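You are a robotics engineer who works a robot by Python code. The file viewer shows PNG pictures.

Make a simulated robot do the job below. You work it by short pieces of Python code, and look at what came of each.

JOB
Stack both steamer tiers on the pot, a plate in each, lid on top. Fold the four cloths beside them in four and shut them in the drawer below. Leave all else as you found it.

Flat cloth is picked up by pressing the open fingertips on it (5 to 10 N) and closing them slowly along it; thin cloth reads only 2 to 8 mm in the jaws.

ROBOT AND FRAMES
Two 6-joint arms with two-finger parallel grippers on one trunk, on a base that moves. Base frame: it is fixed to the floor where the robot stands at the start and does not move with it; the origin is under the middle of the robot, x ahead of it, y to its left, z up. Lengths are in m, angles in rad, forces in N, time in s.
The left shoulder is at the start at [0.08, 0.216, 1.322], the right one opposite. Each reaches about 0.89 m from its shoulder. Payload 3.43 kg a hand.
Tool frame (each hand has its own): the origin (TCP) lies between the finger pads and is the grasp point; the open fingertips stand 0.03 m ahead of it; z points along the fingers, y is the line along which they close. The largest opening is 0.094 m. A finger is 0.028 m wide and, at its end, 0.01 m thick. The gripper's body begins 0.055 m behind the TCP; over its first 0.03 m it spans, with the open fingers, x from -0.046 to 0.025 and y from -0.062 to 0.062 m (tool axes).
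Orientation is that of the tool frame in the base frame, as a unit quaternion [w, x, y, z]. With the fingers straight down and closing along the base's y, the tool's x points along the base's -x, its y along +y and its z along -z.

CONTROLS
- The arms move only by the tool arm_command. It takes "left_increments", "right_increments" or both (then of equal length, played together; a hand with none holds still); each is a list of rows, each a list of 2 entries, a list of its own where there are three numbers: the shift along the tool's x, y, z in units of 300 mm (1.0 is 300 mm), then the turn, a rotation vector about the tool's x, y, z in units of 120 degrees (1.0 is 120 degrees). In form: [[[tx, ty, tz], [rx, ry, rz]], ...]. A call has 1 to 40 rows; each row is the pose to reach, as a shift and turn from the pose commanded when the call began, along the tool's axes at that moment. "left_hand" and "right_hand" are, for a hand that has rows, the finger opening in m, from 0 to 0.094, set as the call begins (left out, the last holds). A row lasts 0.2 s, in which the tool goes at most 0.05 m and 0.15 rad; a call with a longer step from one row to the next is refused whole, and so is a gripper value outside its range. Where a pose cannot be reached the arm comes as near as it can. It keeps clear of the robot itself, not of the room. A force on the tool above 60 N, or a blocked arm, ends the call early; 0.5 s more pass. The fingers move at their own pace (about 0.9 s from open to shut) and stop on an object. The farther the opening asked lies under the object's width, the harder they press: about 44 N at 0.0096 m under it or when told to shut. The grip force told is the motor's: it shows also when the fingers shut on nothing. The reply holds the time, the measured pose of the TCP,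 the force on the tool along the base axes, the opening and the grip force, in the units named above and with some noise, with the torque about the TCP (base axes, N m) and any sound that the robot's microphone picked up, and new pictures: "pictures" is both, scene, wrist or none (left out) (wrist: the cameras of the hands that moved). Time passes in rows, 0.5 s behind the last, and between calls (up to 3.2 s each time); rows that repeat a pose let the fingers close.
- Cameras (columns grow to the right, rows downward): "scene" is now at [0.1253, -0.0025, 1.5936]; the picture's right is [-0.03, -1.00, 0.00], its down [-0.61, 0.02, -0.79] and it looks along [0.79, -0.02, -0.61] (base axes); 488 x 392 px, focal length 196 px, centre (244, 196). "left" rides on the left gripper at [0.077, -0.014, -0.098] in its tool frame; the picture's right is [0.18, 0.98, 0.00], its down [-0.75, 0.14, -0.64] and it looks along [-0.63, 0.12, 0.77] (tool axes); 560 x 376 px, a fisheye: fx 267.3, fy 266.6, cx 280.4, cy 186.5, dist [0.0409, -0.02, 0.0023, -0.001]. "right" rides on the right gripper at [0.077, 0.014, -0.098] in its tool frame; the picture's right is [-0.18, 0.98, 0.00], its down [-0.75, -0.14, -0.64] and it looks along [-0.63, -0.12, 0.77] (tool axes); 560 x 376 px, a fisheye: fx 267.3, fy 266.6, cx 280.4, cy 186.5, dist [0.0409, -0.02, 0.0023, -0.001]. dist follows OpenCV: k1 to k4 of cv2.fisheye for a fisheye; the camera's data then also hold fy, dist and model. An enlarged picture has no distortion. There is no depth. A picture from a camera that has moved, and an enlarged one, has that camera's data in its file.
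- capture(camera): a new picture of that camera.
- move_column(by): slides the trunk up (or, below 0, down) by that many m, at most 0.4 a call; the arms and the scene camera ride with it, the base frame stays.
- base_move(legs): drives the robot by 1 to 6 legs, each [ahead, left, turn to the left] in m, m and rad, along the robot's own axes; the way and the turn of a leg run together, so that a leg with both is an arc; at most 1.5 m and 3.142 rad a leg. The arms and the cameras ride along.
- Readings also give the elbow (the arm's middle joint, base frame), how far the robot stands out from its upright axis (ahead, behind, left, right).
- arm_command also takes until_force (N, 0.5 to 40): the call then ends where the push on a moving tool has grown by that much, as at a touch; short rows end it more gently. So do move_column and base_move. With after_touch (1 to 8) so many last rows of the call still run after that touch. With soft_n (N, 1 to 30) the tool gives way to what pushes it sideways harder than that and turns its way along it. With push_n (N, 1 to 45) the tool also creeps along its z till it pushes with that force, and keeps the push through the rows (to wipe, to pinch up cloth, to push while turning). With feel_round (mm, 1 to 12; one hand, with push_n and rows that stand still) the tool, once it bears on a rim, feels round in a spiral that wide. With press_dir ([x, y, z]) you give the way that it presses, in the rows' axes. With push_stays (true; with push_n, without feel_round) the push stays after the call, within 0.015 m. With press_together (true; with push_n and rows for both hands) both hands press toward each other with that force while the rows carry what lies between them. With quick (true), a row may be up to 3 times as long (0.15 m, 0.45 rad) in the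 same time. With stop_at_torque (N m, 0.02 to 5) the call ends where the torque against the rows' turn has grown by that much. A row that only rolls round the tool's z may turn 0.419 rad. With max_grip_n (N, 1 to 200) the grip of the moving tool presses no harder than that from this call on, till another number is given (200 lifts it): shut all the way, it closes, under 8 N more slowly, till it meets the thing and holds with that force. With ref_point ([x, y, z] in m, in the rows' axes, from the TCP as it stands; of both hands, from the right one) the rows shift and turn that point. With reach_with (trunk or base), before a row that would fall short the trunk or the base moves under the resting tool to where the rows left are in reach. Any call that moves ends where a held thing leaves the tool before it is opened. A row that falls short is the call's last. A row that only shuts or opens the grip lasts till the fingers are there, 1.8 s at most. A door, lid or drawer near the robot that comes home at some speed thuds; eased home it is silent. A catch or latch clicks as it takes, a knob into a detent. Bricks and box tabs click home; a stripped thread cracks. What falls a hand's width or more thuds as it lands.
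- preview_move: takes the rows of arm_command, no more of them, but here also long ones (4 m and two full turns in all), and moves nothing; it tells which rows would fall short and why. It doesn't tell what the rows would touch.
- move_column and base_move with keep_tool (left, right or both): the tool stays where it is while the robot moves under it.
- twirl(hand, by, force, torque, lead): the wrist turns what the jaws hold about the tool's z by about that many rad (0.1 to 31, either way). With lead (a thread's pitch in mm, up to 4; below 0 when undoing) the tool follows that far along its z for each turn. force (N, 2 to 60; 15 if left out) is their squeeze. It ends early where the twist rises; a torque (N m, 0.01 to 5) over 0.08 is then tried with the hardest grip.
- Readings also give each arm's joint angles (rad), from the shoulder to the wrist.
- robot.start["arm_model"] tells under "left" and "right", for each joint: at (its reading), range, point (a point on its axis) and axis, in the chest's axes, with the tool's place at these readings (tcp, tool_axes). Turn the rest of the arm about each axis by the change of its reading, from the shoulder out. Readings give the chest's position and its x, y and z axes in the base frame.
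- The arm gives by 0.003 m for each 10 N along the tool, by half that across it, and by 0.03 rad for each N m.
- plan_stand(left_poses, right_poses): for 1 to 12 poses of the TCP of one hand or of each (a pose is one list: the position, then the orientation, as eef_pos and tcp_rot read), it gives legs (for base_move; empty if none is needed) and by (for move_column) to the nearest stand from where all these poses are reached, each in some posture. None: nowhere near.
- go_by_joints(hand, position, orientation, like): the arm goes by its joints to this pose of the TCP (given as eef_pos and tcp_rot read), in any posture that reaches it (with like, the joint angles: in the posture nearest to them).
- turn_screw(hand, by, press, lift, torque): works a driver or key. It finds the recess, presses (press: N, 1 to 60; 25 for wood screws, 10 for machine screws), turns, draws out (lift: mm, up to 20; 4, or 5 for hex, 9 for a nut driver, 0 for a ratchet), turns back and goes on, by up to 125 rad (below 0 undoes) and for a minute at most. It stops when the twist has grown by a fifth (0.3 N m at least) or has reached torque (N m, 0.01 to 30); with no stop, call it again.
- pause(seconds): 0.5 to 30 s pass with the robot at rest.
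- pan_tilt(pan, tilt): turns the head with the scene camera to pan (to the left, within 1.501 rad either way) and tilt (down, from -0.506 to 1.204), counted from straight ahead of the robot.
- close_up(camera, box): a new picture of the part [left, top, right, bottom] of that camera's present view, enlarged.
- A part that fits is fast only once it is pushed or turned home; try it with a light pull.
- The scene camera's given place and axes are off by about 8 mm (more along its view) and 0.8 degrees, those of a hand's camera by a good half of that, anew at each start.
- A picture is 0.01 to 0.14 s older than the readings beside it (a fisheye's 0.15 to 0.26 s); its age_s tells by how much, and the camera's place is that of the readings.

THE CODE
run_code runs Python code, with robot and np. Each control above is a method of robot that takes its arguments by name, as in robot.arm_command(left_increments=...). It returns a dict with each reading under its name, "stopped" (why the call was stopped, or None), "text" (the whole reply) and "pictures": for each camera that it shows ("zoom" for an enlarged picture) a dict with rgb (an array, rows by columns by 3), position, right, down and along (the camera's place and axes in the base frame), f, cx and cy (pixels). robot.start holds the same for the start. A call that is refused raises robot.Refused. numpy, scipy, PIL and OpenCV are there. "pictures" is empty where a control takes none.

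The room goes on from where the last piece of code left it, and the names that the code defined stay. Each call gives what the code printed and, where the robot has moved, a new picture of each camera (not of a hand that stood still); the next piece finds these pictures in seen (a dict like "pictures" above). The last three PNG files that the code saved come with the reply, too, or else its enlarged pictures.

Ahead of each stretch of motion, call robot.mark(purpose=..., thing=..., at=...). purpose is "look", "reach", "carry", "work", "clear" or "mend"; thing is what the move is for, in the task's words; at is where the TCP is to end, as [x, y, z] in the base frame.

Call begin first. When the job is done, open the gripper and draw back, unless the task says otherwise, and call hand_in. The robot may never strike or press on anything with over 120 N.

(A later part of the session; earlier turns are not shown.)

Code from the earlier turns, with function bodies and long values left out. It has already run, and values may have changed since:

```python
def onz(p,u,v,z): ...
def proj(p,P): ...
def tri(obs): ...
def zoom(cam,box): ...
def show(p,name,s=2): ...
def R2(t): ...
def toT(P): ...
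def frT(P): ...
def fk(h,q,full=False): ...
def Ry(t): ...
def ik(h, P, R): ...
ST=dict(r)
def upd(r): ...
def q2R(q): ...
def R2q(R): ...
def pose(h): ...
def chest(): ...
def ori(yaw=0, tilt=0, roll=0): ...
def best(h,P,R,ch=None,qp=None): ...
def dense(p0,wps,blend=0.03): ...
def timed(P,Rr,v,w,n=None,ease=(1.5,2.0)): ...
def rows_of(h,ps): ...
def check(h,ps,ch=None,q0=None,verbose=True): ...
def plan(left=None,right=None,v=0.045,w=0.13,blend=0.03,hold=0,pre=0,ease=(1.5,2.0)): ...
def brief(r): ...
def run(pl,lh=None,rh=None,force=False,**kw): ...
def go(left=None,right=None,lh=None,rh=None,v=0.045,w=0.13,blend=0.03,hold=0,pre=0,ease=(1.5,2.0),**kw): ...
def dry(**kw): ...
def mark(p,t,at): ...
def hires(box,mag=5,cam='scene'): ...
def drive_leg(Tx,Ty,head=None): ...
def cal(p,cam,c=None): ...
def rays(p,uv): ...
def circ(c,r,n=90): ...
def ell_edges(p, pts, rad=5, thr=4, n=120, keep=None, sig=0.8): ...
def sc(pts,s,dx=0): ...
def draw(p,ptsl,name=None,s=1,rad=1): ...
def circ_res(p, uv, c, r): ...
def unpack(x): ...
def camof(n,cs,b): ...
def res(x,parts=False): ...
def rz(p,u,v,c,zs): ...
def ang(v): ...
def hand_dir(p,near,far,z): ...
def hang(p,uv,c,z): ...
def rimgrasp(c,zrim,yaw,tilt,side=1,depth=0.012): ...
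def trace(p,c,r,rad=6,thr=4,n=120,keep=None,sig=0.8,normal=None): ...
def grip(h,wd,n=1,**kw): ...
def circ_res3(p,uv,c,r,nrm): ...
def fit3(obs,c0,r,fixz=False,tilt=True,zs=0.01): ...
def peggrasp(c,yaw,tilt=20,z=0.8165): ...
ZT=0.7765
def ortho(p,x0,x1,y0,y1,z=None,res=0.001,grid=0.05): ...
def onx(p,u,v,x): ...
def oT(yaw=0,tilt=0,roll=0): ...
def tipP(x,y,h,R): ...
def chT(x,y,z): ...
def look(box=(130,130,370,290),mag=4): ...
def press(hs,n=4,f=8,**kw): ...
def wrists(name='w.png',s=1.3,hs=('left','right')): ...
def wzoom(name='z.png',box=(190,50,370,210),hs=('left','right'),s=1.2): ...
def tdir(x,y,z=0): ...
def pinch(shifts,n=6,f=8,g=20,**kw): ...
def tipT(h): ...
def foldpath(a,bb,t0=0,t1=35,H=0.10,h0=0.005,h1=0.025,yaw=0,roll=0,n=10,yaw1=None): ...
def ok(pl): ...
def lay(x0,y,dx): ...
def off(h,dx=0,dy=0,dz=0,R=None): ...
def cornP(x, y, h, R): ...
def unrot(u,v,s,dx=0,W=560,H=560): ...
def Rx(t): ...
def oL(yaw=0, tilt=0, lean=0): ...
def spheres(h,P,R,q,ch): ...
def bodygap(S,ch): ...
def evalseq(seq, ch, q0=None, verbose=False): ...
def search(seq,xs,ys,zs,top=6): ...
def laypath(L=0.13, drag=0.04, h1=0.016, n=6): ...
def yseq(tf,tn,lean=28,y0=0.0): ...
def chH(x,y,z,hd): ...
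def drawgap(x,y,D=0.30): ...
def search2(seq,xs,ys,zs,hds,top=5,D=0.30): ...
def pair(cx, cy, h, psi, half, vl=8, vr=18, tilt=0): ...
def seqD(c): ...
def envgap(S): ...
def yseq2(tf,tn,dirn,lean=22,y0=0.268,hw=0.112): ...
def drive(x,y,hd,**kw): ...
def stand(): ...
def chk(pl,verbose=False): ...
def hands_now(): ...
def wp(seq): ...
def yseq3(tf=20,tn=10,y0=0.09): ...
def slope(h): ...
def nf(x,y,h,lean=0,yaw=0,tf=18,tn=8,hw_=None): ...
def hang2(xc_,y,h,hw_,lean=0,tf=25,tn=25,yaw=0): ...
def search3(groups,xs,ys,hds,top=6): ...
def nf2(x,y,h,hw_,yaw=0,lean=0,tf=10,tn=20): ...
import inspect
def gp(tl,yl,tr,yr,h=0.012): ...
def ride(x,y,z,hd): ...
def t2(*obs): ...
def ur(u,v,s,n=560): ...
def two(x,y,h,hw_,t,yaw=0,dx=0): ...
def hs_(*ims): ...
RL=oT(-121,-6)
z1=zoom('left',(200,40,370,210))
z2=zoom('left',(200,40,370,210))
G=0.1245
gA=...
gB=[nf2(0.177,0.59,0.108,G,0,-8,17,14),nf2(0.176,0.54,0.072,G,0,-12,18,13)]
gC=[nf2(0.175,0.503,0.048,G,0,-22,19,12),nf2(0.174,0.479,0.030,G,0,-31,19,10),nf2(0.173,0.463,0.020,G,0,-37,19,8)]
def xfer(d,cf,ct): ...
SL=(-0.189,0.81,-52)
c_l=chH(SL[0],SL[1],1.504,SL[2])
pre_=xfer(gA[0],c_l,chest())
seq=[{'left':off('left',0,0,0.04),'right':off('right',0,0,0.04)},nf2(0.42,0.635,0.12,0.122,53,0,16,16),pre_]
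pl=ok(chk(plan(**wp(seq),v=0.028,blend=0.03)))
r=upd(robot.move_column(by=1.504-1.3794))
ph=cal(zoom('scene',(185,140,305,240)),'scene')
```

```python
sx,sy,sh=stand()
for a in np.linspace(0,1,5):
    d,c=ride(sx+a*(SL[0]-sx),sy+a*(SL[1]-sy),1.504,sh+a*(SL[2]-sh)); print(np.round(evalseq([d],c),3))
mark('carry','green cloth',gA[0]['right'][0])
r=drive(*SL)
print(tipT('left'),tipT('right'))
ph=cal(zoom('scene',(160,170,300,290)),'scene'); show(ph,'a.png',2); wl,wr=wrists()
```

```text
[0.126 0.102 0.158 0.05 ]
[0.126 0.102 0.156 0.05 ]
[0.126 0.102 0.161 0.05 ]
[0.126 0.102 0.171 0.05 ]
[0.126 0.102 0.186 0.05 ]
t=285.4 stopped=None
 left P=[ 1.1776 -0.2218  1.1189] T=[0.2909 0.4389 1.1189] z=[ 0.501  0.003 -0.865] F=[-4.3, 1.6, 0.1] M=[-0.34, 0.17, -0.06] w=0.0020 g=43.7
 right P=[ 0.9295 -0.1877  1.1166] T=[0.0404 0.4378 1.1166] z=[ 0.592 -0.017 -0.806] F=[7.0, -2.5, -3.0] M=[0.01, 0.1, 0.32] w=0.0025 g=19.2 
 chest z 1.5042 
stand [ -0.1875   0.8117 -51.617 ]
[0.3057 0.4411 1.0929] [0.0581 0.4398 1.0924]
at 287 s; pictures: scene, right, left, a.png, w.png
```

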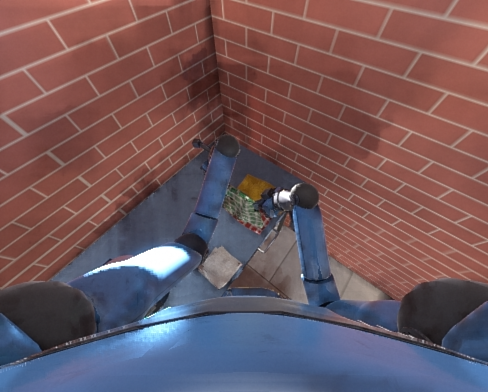

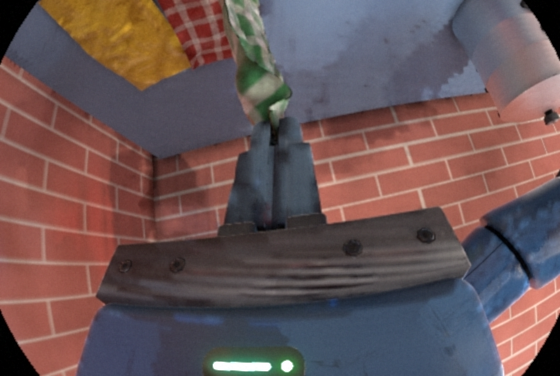

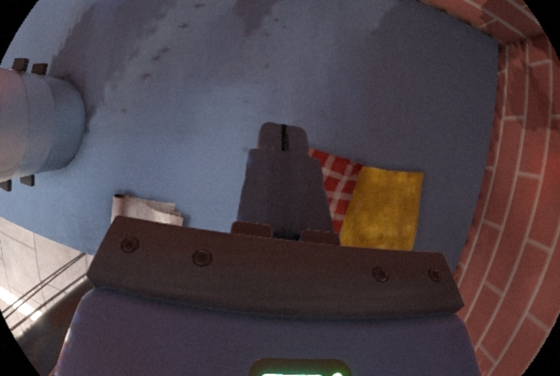

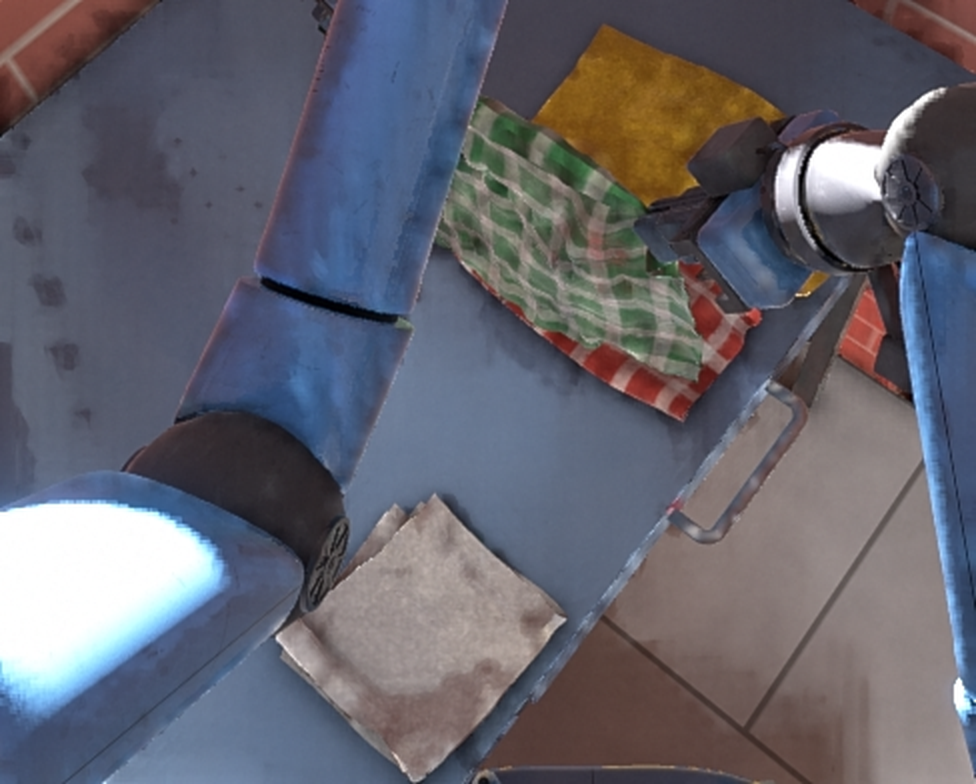

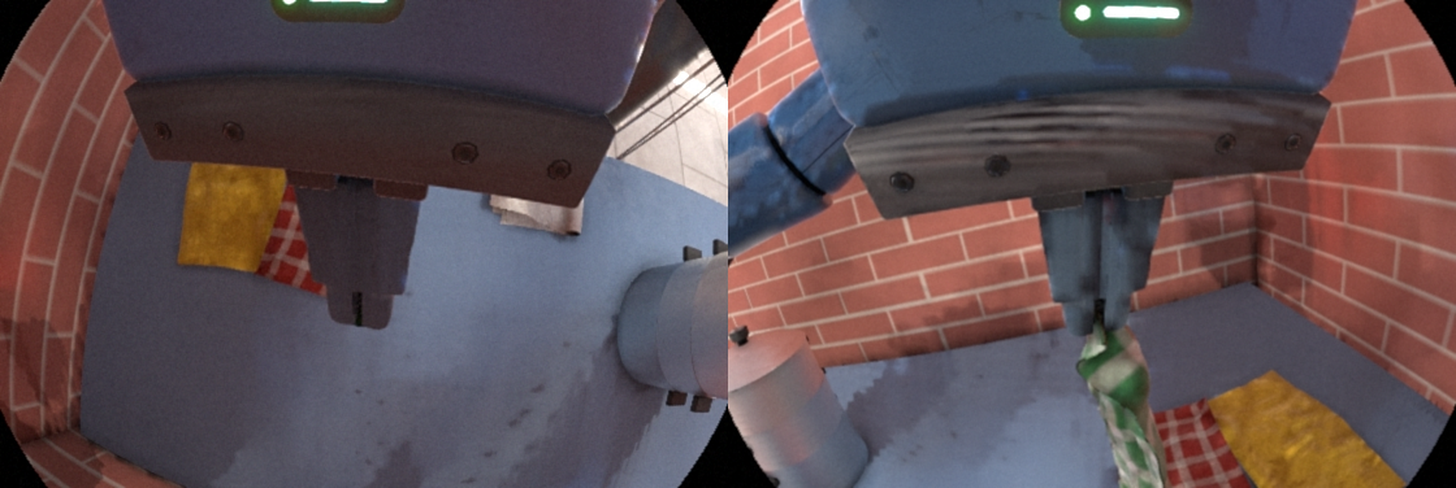

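```python
G=0.1243
gA=[nf2(0.178,0.447,0.29,G,0,-4,26,32),nf2(0.178,0.48,0.255,G,0,-4,24,28),nf2(0.178,0.555,0.19,G,0,-4,20,20),nf2(0.178,0.62,0.124,G,0,-5,16,15)]
pl=ok(chk(plan(**wp(gA),v=0.022,blend=0.02,ease=(2,2.5))))
mark('work','green cloth',gC[-1]['right'][0])
r=run(pl)
def wo(y0,y1,x0=-0.05,x1=0.4,res=0.0007,name='b.png',s=1.3):
    ps=[cal(robot.capture(camera=h)['pictures'][h],h) for h in('left','right')]
    show(hs_(*[ortho(q,x0,x1,y0,y1,res=res) for q in ps]),name,s); return ps
ps=wo(0.35,0.7)
p=look(box=(150,160,330,300)); show(ortho(p,-0.05,0.4,0.3,0.8,res=0.0006),'a.png',1)
```

```text
joint margin, arm gap, room gap, body gap [0.131 0.098 0.106 0.014]
left rows 15 min margin 0.131 at 0, max joint step 0.04 end q [-0.04 -0.02  0.    1.67 -0.28 -1.55 -2.2 ]
right rows 15 min margin 0.334 at 0, max joint step 0.06 end q [-0.85 -0.16  0.    1.81  0.1  -1.39 -0.04]
t=291.1 stopped=None
 left P=[ 1.2055 -0.0442  0.9301] T=[0.2935 0.6187 0.9301] z=[ 0.284  0.041 -0.958] F=[-1.6, -0.1, -0.2] M=[0.19, -0.05, 0.13] w=0.0020 g=43.8
 right P=[ 0.9603 -0.0089  0.9293] T=[0.0458 0.6191 0.9293] z=[ 0.27   0.045 -0.962] F=[2.6, -1.5, 1.2] M=[0.12, 0.27, 0.21] w=0.0025 g=18.4 
 chest z 1.5042 ["left joints allow a turn about the tool's z of: [0.698, -5.061]", "right joints allow a turn about the tool's z of: [2.967, -2.967]"]
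at 291 s; pictures: scene, right, left, b.png, a.png
```

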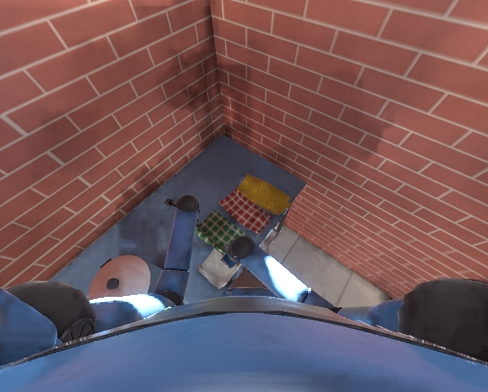

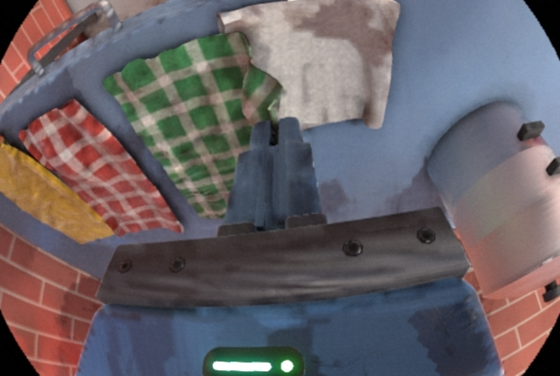

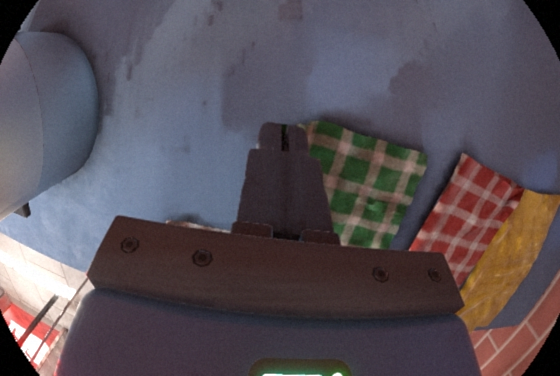

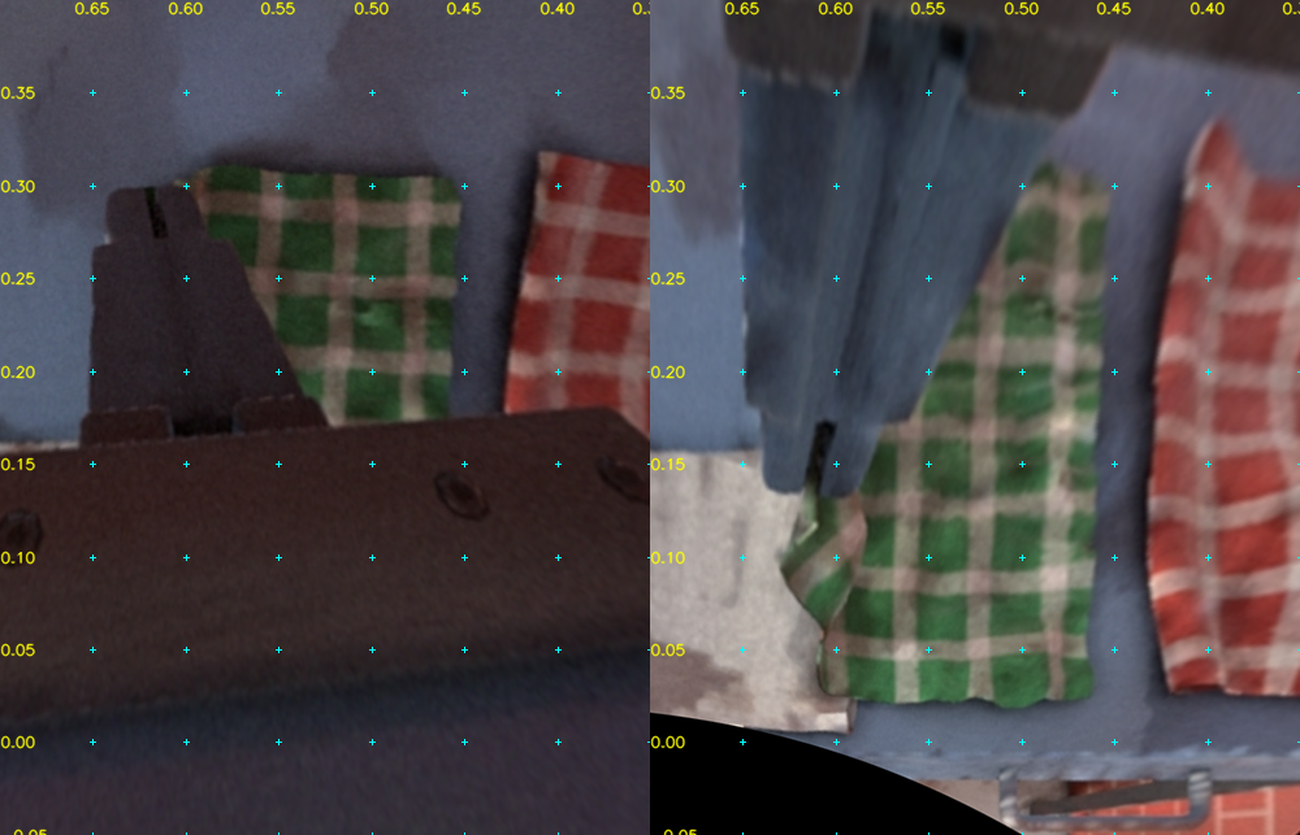

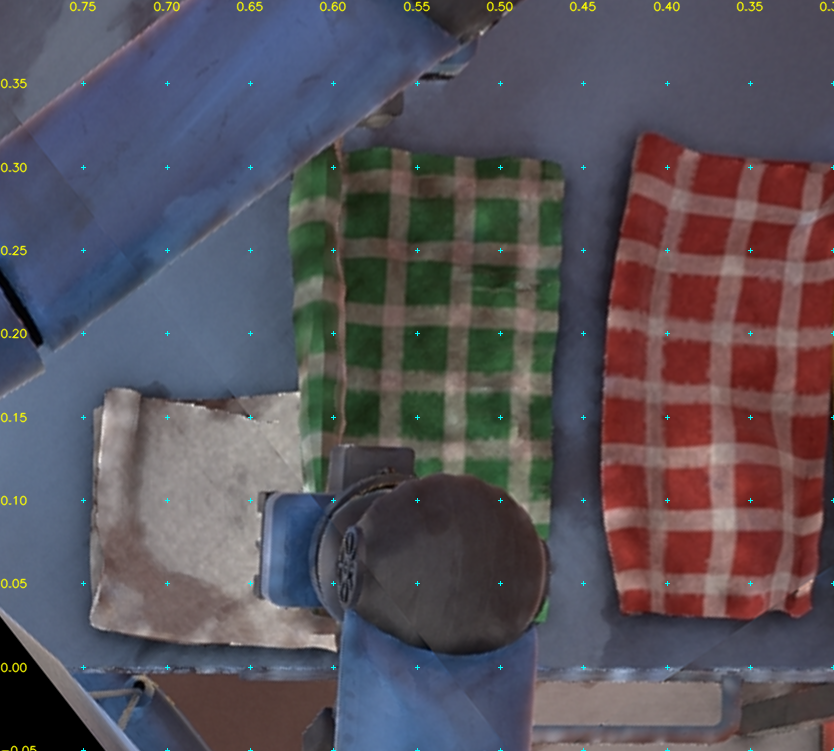

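```python
gB=[nf2(0.177,0.598,0.112,G,0,-8,17,14),nf2(0.176,0.55,0.076,G,-0.5,-12,18,13)]
gC=[nf2(0.174,0.515,0.050,G,-1,-22,19,12),nf2(0.173,0.492,0.031,G,-1,-31,19,10),nf2(0.172,0.477,0.020,G,-1,-37,19,8)]
sx,sy,sh=stand()
for z in (1.35,1.34,1.33): print(z,[np.round(evalseq([d],chH(sx,sy,z,sh)),2).tolist() for d in gB[1:]+gC])
r=run(ok(chk(plan(**wp(gB),v=0.022,blend=0.02,ease=(2,2.5)))))
r=upd(robot.move_column(by=1.345-1.5042,keep_tool='both')); brief(r)
r=run(ok(chk(plan(**wp(gC),v=0.018,blend=0.02,ease=(2,2.5),hold=1))))
ps=wo(0.35,0.7)
p=look(box=(150,160,330,300)); show(ortho(p,-0.05,0.4,0.3,0.8,res=0.0006),'a.png',1)
```

```text
1.35 [[0.1, 0.08, 0.08, 0.04], [0.12, 0.09, 0.1, 0.04], [0.14, 0.09, 0.07, 0.05], [0.06, 0.1, 0.05, 0.05]]
1.34 [[0.07, 0.08, 0.08, 0.04], [0.09, 0.09, 0.1, 0.04], [0.11, 0.09, 0.07, 0.05], [0.08, 0.09, 0.05, 0.05]]
1.33 [[0.04, 0.08, 0.08, 0.04], [0.07, 0.08, 0.1, 0.04], [0.09, 0.09, 0.07, 0.05], [0.05, 0.09, 0.05, 0.05]]
joint margin, arm gap, room gap, body gap [0.459 0.099 0.106 0.016]
left rows 7 min margin 0.459 at 0, max joint step 0.11 end q [-0.2   0.23  0.    1.18 -0.38 -1.45 -2.01]
right rows 7 min margin 0.618 at 1, max joint step 0.07 end q [-0.55 -0.07  0.    1.57  0.28 -1.35 -0.36]
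t=293.2 stopped=None
 left P=[ 1.1922 -0.1179  0.8804] T=[0.2907 0.5438 0.8804] z=[ 0.336  0.148 -0.93 ] F=[-1.2, 2.3, -0.3] M=[-0.33, -0.1, -0.18] w=0.0020 g=44.7
 right P=[ 0.9495 -0.0822  0.8816] T=[0.0454 0.545  0.8816] z=[ 0.252  0.165 -0.954] F=[2.0, 1.1, -0.4] M=[-0.17, 0.28, 0.08] w=0.0025 g=18.9 
 chest z 1.5042 ["left joints allow a turn about the tool's z of: [0.873, -4.887]", "right joints allow a turn about the tool's z of: [3.316, -2.618]"]
t=296.0 stopped=None
 left P=[ 1.1921 -0.1188  0.8812] T=[0.2907 0.5429 0.8812] z=[ 0.337  0.148 -0.93 ] F=[-1.1, 1.8, -1.1] M=[-0.38, -0.1, -0.29] w=0.0020 g=44.2
 right P=[ 0.9493 -0.0823  0.8823] T=[0.0452 0.5449 0.8823] z=[ 0.249  0.171 -0.953] F=[2.4, -0.1, -1.1] M=[-0.03, 0.19, 0.01] w=0.0025 g=18.4 
 chest z 1.346 
joint margin, arm gap, room gap, body gap [0.085 0.081 0.047 0.043]
left rows 10 min margin 0.085 at 0, max joint step 0.24 end q [-0.34  0.81  0.    0.39 -0.53 -1.7  -1.94]
right rows 10 min margin 0.091 at 8, max joint step 0.11 end q [-0.18  0.18  0.    1.47  0.62 -1.92 -0.52]
t=298.3 stopped=None
 left P=[ 1.1752 -0.2017  0.8181] T=[0.2857 0.4585 0.8181] z=[ 0.414  0.513 -0.751] F=[-1.0, 2.6, -0.8] M=[-0.31, -0.06, -0.2] w=0.0020 g=44.2
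 right P=[ 0.9358 -0.1647  0.8202] T=[0.0434 0.4614 0.8202] z=[ 0.234  0.564 -0.792] F=[0.5, 0.1, -3.2] M=[0.11, -0.05, 0.26] w=0.0025 g=19.2 
 chest z 1.3447 ["left joints allow a turn about the tool's z of: [1.047, -4.887]", "right joints allow a turn about the tool's z of: [3.491, -2.443]"]
at 298 s; pictures: scene, right, left, b.png, a.png
```

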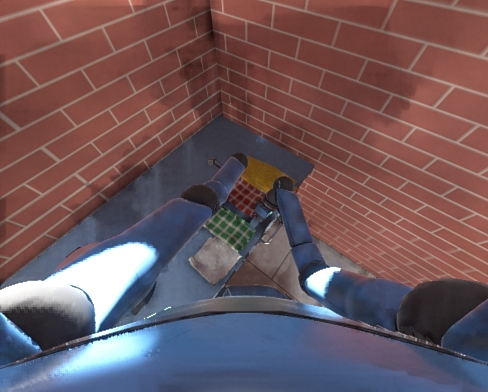

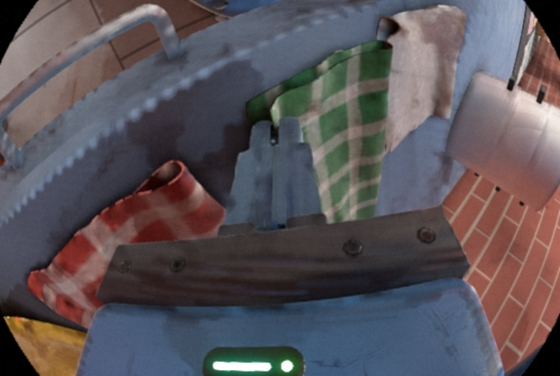

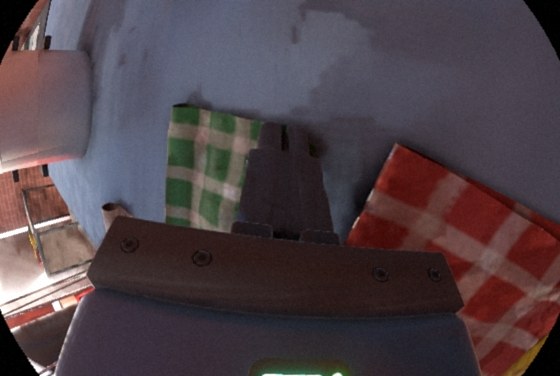

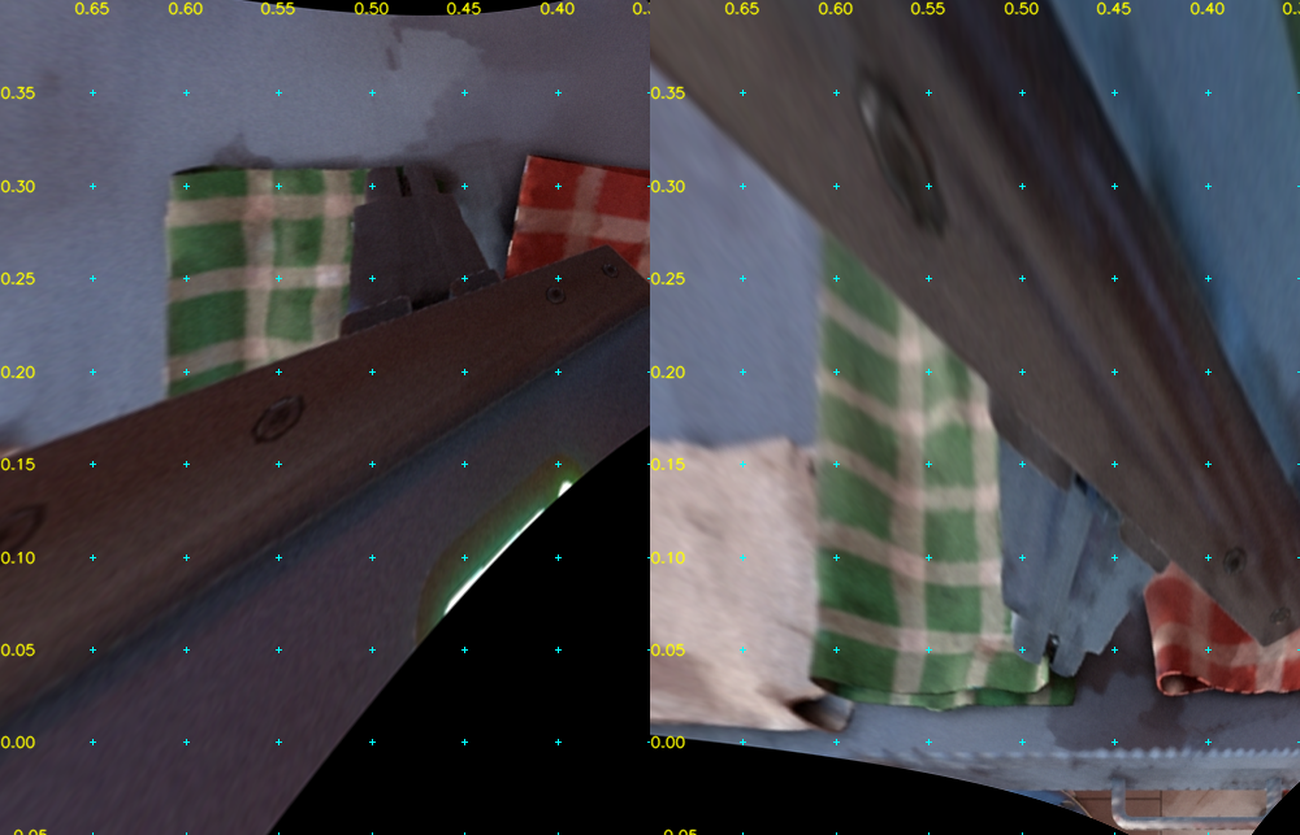

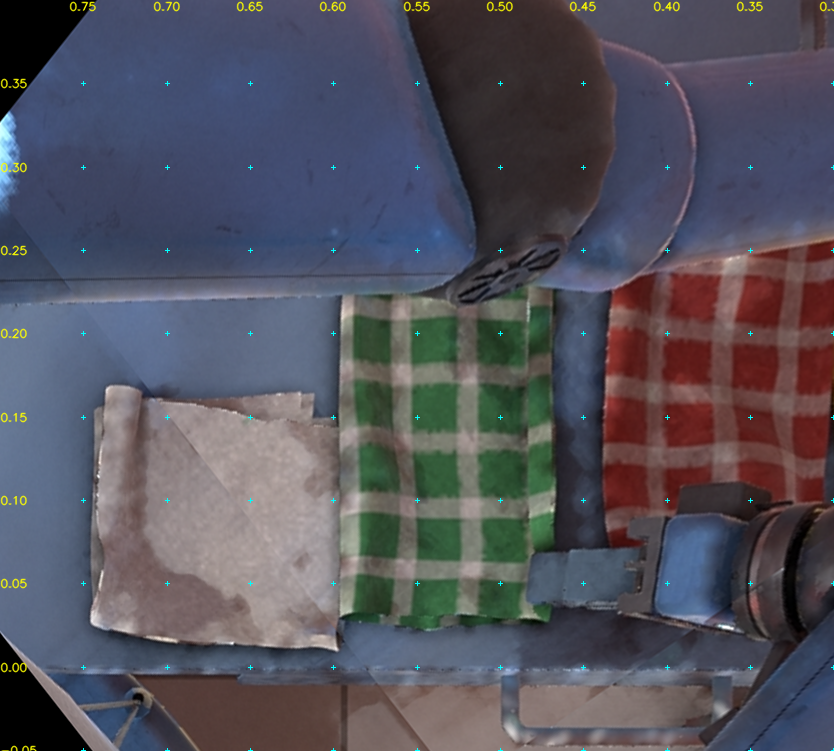

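```python
c1=[nf2(0.171,0.462,0.036,G,-1,-33,19,8),nf2(0.174,0.464,0.07,G,-1,-24,21,10),nf2(0.178,0.478,0.10,G,0,-19,24,16)]
print([np.round(evalseq([d],chest())[[0,3]],2).tolist() for d in c1])
pl=ok(chk(plan(**wp(c1),v=0.02,blend=0.015,ease=(2,2.0),pre=3)))
mark('clear','green cloth',c1[-1]['right'][0])
r=run(pl,lh=0.02,rh=0.02)
ps=wo(0.35,0.7)
p=look(box=(150,160,330,300)); show(ortho(p,-0.05,0.4,0.3,0.8,res=0.0006),'a.png',1)
```

```text
[[0.05, 0.05], [0.03, 0.05], [0.06, 0.05]]
joint margin, arm gap, room gap, body gap [0.036 0.082 0.045 0.048]
left rows 10 min margin 0.067 at 9, max joint step 0.27 end q [-0.32  0.45  0.    1.39 -0.55 -1.94 -2.15]
right rows 10 min margin 0.036 at 6, max joint step 0.11 end q [-0.28  0.07  0.    1.96  0.46 -1.94 -0.39]
t=301.2 stopped=None
 left P=[ 1.1822 -0.1916  0.9021] T=[0.2912 0.4695 0.9021] z=[ 0.438  0.235 -0.868] F=[-2.0, -0.7, -2.0] M=[0.01, -0.42, -0.3] w=0.0199 g=0.1
 right P=[ 0.9385 -0.1582  0.9032] T=[0.0452 0.4683 0.9032] z=[ 0.315  0.275 -0.908] F=[3.1, -0.5, -1.7] M=[0.03, 0.27, 0.13] w=0.0205 g=0.0 
 chest z 1.3447 ["left joints allow a turn about the tool's z of: [0.873, -5.061]", "right joints allow a turn about the tool's z of: [3.316, -2.618]"]
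at 301 s; pictures: scene, right, left, b.png, a.png
```

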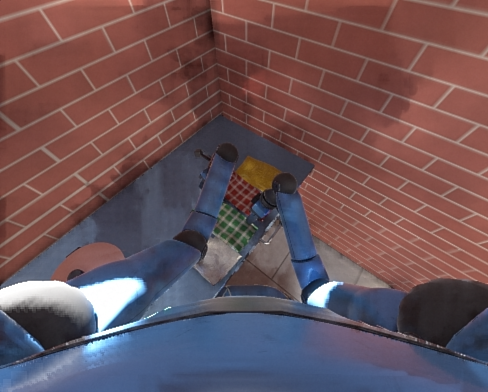

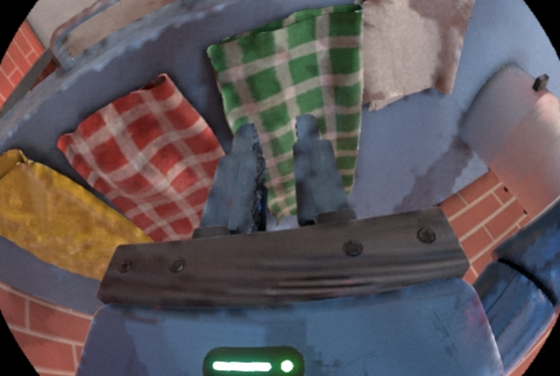

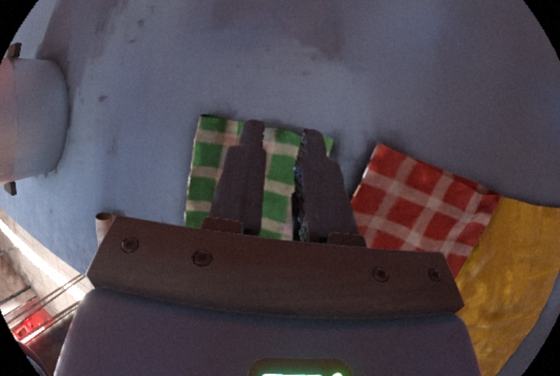

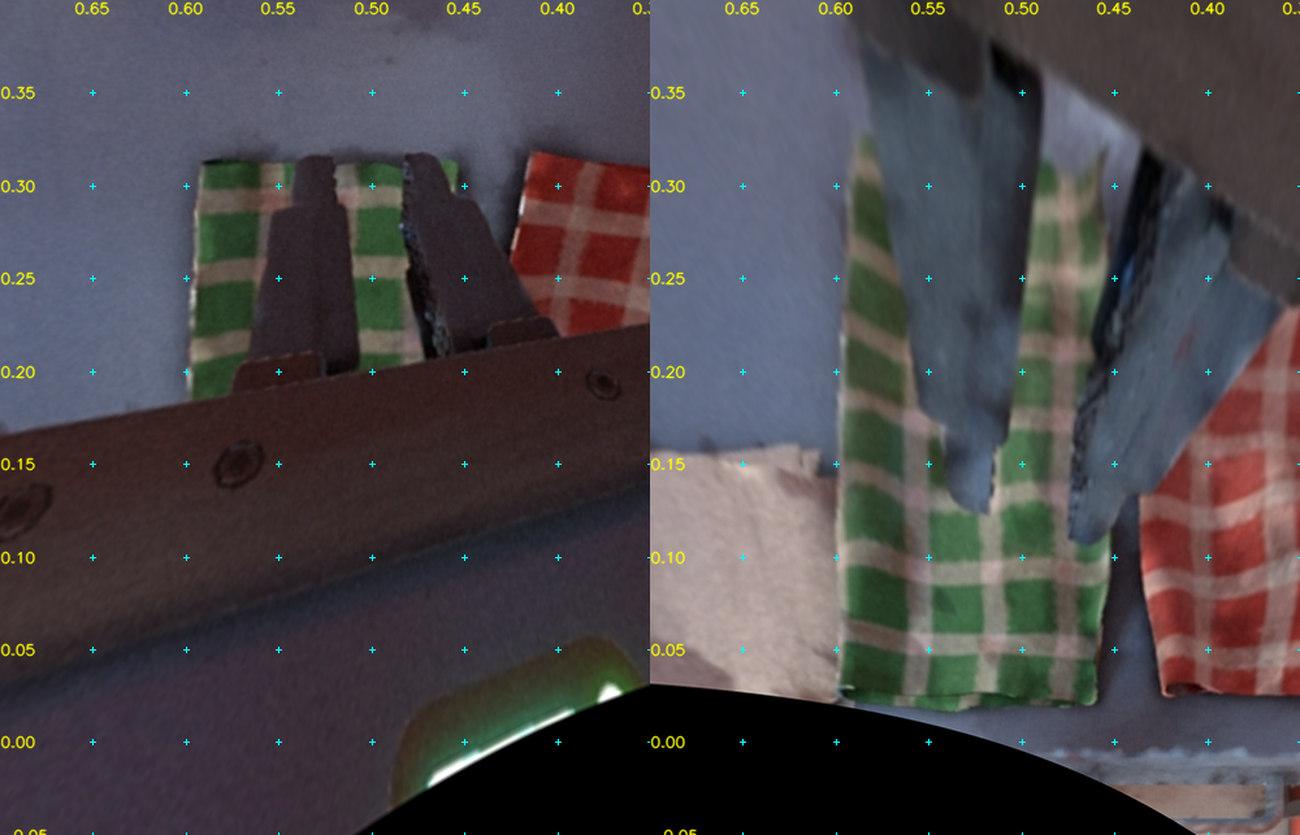

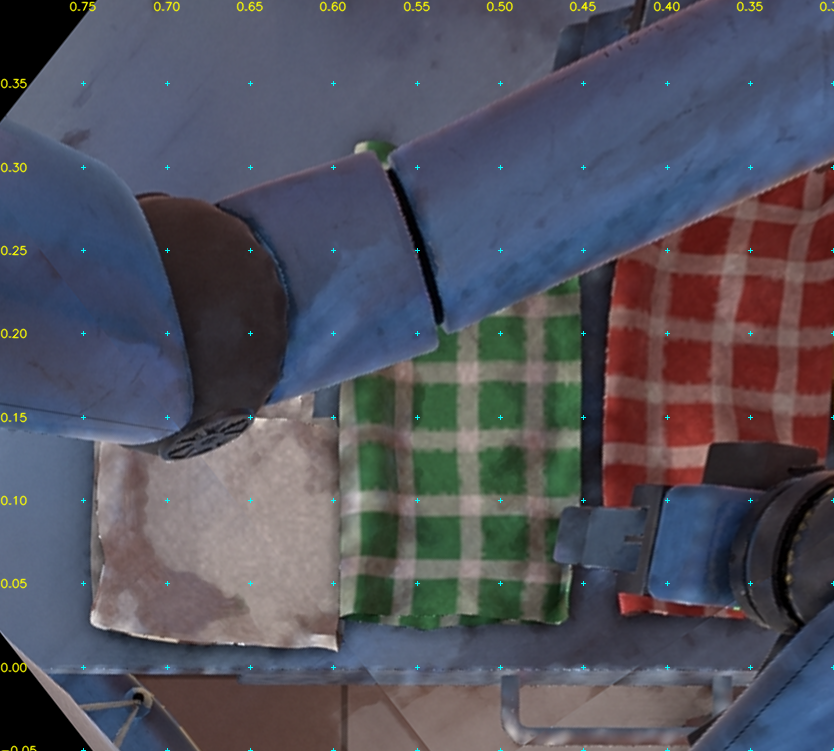

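```python
def hg(x,t,yaw=90,back=0.0,y=0.40,past=0.016,z=0.703):
    R=oL(yaw,t,0); return (frT([x,y,z])+(past-0.03-back)*R[:,2],R)
sx,sy,sh=stand()
for yaw in (90,-90):
  for t in (25,32):
    for z in (1.345,1.40,1.45):
        print(yaw,t,z,[np.round(evalseq([{'right':hg(x,t,yaw,b)}],chH(sx,sy,z,sh))[[0,2,3]],2).tolist() for x,b in[(-0.038,0.07),(-0.038,0),(-0.2,0),(-0.3,0),(-0.38,0),(-0.38,0.07)]])
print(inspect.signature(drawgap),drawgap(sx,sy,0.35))
pd=look(box=(230,200,330,300),mag=5); show(pd,'a.png',1.8)
```

```text
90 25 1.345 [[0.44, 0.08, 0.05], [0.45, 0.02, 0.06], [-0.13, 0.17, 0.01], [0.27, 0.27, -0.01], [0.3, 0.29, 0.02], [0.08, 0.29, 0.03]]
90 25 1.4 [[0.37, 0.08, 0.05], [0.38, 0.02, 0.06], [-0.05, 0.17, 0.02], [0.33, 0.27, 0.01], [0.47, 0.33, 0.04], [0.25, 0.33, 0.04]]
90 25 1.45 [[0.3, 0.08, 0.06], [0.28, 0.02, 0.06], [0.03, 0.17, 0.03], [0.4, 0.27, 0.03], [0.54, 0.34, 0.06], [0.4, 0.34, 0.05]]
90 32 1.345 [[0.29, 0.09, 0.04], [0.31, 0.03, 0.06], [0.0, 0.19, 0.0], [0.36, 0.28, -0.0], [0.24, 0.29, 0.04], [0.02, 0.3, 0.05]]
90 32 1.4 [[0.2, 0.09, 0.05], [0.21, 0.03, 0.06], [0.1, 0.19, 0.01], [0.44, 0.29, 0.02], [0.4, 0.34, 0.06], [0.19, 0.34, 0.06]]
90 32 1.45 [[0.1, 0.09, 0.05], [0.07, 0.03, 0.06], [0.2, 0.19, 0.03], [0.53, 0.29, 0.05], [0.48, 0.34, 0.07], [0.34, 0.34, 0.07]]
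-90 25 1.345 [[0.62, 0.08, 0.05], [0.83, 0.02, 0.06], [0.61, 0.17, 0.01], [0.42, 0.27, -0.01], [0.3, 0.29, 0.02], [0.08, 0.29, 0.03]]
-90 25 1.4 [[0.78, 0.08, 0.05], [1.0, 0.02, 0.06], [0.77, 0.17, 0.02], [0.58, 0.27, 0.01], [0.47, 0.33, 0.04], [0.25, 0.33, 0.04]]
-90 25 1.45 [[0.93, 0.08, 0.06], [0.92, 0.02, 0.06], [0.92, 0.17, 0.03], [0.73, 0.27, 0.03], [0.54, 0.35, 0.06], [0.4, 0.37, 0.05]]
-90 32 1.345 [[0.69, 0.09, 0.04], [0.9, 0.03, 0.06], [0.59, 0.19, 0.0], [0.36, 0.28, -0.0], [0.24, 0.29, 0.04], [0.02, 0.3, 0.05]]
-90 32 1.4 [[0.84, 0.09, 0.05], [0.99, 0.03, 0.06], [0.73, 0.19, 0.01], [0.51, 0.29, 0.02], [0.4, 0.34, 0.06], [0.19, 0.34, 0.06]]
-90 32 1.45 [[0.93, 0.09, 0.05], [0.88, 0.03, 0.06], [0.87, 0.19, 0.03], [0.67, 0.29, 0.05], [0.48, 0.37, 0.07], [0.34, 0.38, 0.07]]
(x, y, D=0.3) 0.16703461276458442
at 301 s; pictures: a.png
```

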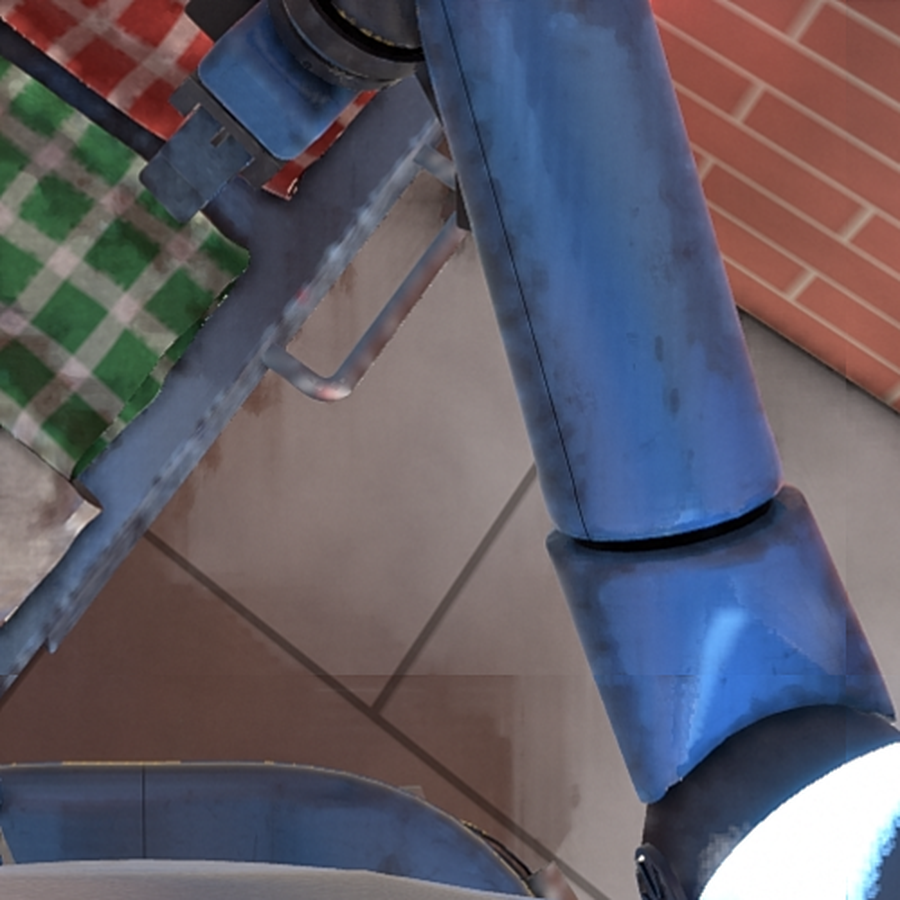

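```python
mark('reach','drawer',hg(-0.038,30,-90)[0])
r=upd(robot.move_column(by=1.44-1.3447))
Rq=[tipP(-0.03,0.43,0.10,oL(-50,24,-6)),hg(-0.042,30,-90,0.075)]
pl=ok(chk(plan(right=Rq,v=0.04,blend=0.04)))
r=run(pl,rh=0.03)
hz=cal(zoom('right',(150,0,410,240)),'right'); show(np.rot90(hz['rgb'],2),'z.png',1.7)
```

```text
joint margin, arm gap, room gap, body gap [0.069 0.09  0.096 0.049]
right rows 14 min margin 0.085 at 0, max joint step 0.08 end q [ 0.18 -0.24  0.    1.55  0.52 -1.09  0.3 ]
t=306.2 stopped=None
 left P=[ 1.1817 -0.1921  0.9974] T=[0.2907 0.4689 0.9974] z=[ 0.438  0.237 -0.867] F=[0.8, 1.8, -2.3] M=[-0.34, 0.04, -0.23] w=0.0199 g=0.0
 right P=[ 0.7993 -0.2082  0.7802] T=[-0.0856  0.3992  0.7802] z=[ 0.498 -0.075 -0.864] F=[3.8, -1.3, -0.1] M=[0.13, 0.53, 0.22] w=0.0295 g=0.1 
 chest z 1.4402 ["right joints allow a turn about the tool's z of: [2.618, -3.316]"]
at 306 s; pictures: scene, right, left, z.png
```

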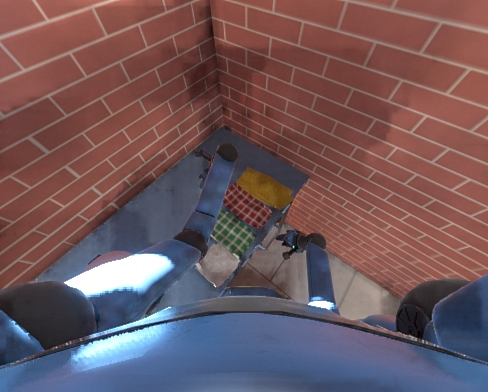

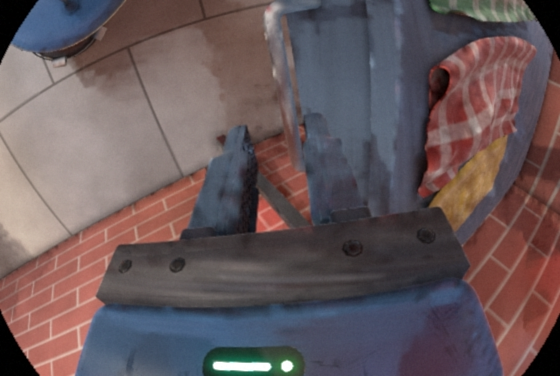

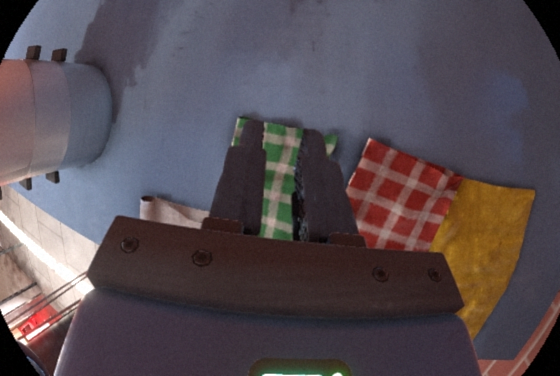

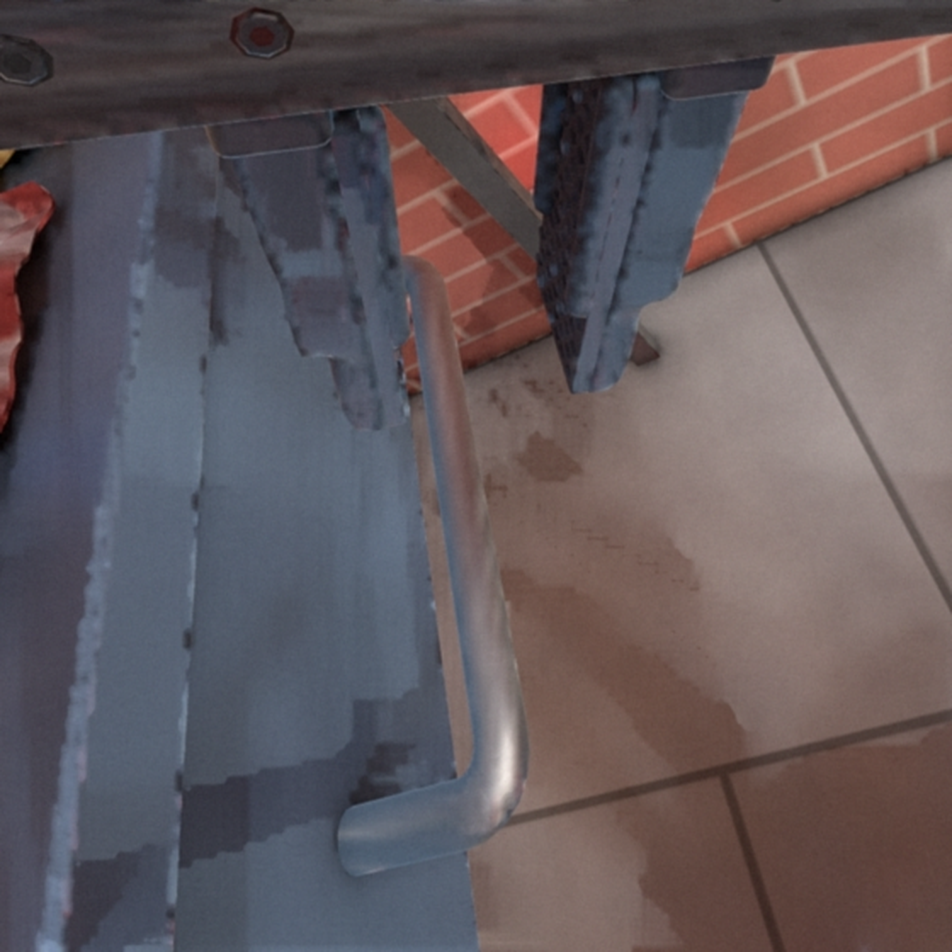

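```python
X=t2((hz,*ur(495,808,1.7),1),(pd,331,388,1.8)); print('bend z',X[2]+ZT)
X=t2((hz,*ur(345,840,1.7),1),(pd,268,357,1.8)); print('foot z',X[2]+ZT)
# handle from the two wrist views
q=ps[1]; im=q['rgb']
for P in [(-0.038,0.462,0.703),(-0.038,0.335,0.703),(0.003,0.462,0.703),(-0.038,0.40,0.703)]:
    uv=proj(hz,frT(P))[0]; print(P,np.round((559-uv)*1.7),np.round(proj(pd,frT(P))[0]*1.8))
```

```text
[-0.0333  0.4703 -0.0731] [0.0029 0.0029]
bend z 0.7033951252985476
[ 0.0032  0.4725 -0.0754] [0.001 0.001]
foot z 0.7011409411545164
(-0.038, 0.462, 0.703) [497. 740.] [348. 387.]
(-0.038, 0.335, 0.703) [417. 260.] [484. 200.]
(0.003, 0.462, 0.703) [340. 785.] [281. 338.]
(-0.038, 0.4, 0.703) [450. 456.] [416. 293.]
at 306 s; pictures: none, as the robot has not moved
```

```python
def hg(x,t=30,yaw=-90,back=0.0,y=0.40,past=0.016,z=0.702):
    R=oL(yaw,t,0); return (frT([x,y,z])+(past-0.03-back)*R[:,2],R)
r=run(ok(chk(plan(right=[hg(-0.037,back=0.035),hg(-0.037)],v=0.025,blend=0.01,ease=(1.5,2.5)))))
r=grip('right',0.0,1,max_grip_n=200)
if 0.004<ST['right']['w'] if isinstance(ST.get('right'),dict) and 'w' in ST['right'] else True:
    pass
show(np.rot90(zoom('right',(150,0,410,240))['rgb'],2),'z.png',1.3)
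```

```text
joint margin, arm gap, room gap, body gap [0.068 0.294 0.023 0.05 ]
right rows 6 min margin 0.921 at 0, max joint step 0.09 end q [ 0.04 -0.09  0.    1.17  0.57 -0.84  0.3 ]
t=307.7 stopped=None
 left P=[ 1.1818 -0.1921  0.9973] T=[0.2908 0.4689 0.9973] z=[ 0.438  0.237 -0.867] F=[0.8, 1.8, -2.3] M=[-0.34, 0.05, -0.23] w=0.0199 g=0.1
 right P=[ 0.8404 -0.2138  0.7144] T=[-0.0441  0.3994  0.7144] z=[ 0.492 -0.068 -0.868] F=[1.7, 1.2, 0.0] M=[-0.24, 0.23, 0.31] w=0.0295 g=0.1 
 chest z 1.4402 ["right joints allow a turn about the tool's z of: [2.618, -3.316]"]
t=308.5 stopped=None
 left P=[ 1.1826 -0.1915  0.9973] T=[0.2915 0.4696 0.9973] z=[ 0.438  0.235 -0.868] F=[0.2, 1.4, -2.1] M=[-0.3, -0.07, -0.24] w=0.0199 g=0.0
 right P=[ 0.8419 -0.2136  0.7158] T=[-0.0427  0.3998  0.7158] z=[ 0.494 -0.069 -0.867] F=[5.5, 2.1, 3.0] M=[-0.37, 0.23, 0.18] w=0.0117 g=44.2 
 chest z 1.4402 ["right joints allow a turn about the tool's z of: [2.618, -3.316]"]
at 309 s; pictures: scene, right, z.png
```

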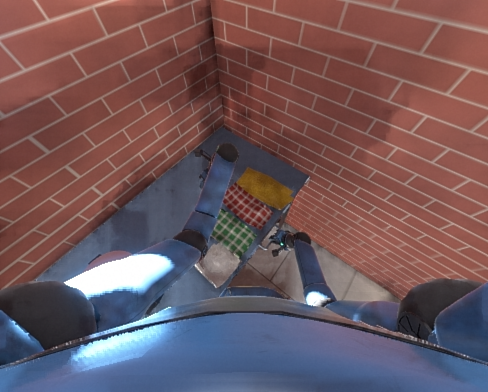

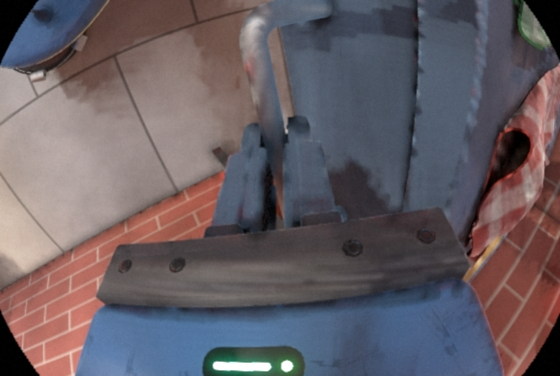

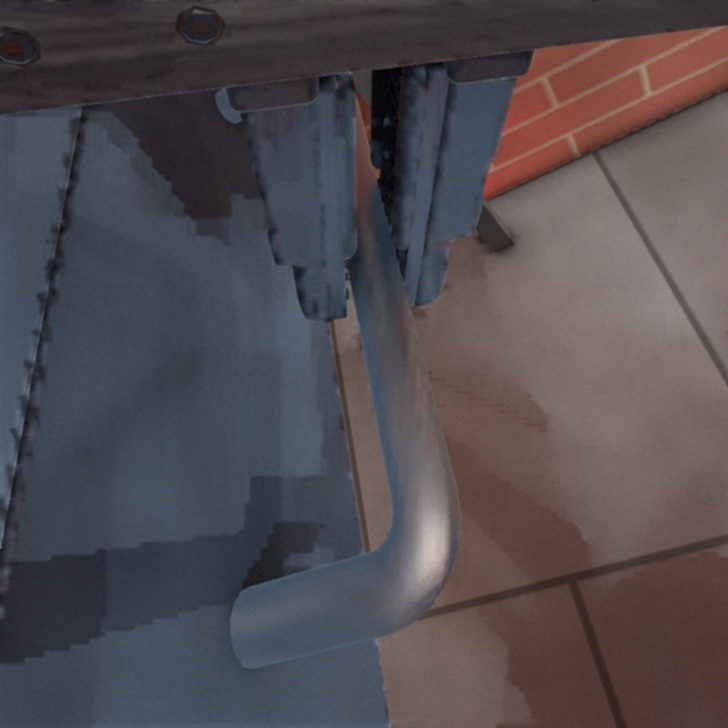

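```python
h0=pose('right')
mark('work','drawer',h0[0]+tdir(-0.3,0,0))
r=run(ok(chk(plan(right=[off('right',-0.18,0,0)],v=0.02,ease=(3,2.5)))),soft_n=10)
print(r['text'][-400:])
pd=look(box=(200,190,350,310),mag=4); show(pd,'a.png',1.7)
```

```text
joint margin, arm gap, room gap, body gap [0.069 0.283 0.025 0.027]
right rows 12 min margin 0.815 at 11, max joint step 0.09 end q [ 0.76 -0.22  0.    1.3   0.56 -1.19 -0.34]
t=311.3 stopped=None
 left P=[ 1.1826 -0.1918  0.9971] T=[0.2916 0.4693 0.9971] z=[ 0.438  0.237 -0.867] F=[-0.6, 2.6, 0.1] M=[-0.46, -0.03, -0.23] w=0.0199 g=0.1
 right P=[ 0.6659 -0.1885  0.7157] T=[-0.2204  0.3999  0.7157] z=[ 0.509 -0.064 -0.858] F=[11.3, -4.0, 1.1] M=[-0.11, -0.07, 0.28] w=0.0117 g=43.9 
 chest z 1.4402 ["right joints allow a turn about the tool's z of: [3.316, -2.618]"]
197, -0.361]
right_elbow: [0.622, 0.077, 1.076]
right joints allow a turn about the tool's z of: [3.316, -2.618]
trunk travel left (down, up): [-0.77, 0.07]
robot x, y, heading: [0.7564, 0.2149, -1.042]
stands out: [0.62, 0.38, 0.33, 0.43]
chest position: [0.7597, 0.2155, 1.4402]
chest axes: [[0.5048, -0.8632, -0.0005], [0.8632, 0.5048, -0.0009], [0.0011, 0.0001, 1.0]]
head pan, tilt: [0.0, 1.051]
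at 311 s; pictures: scene, right, a.png
```

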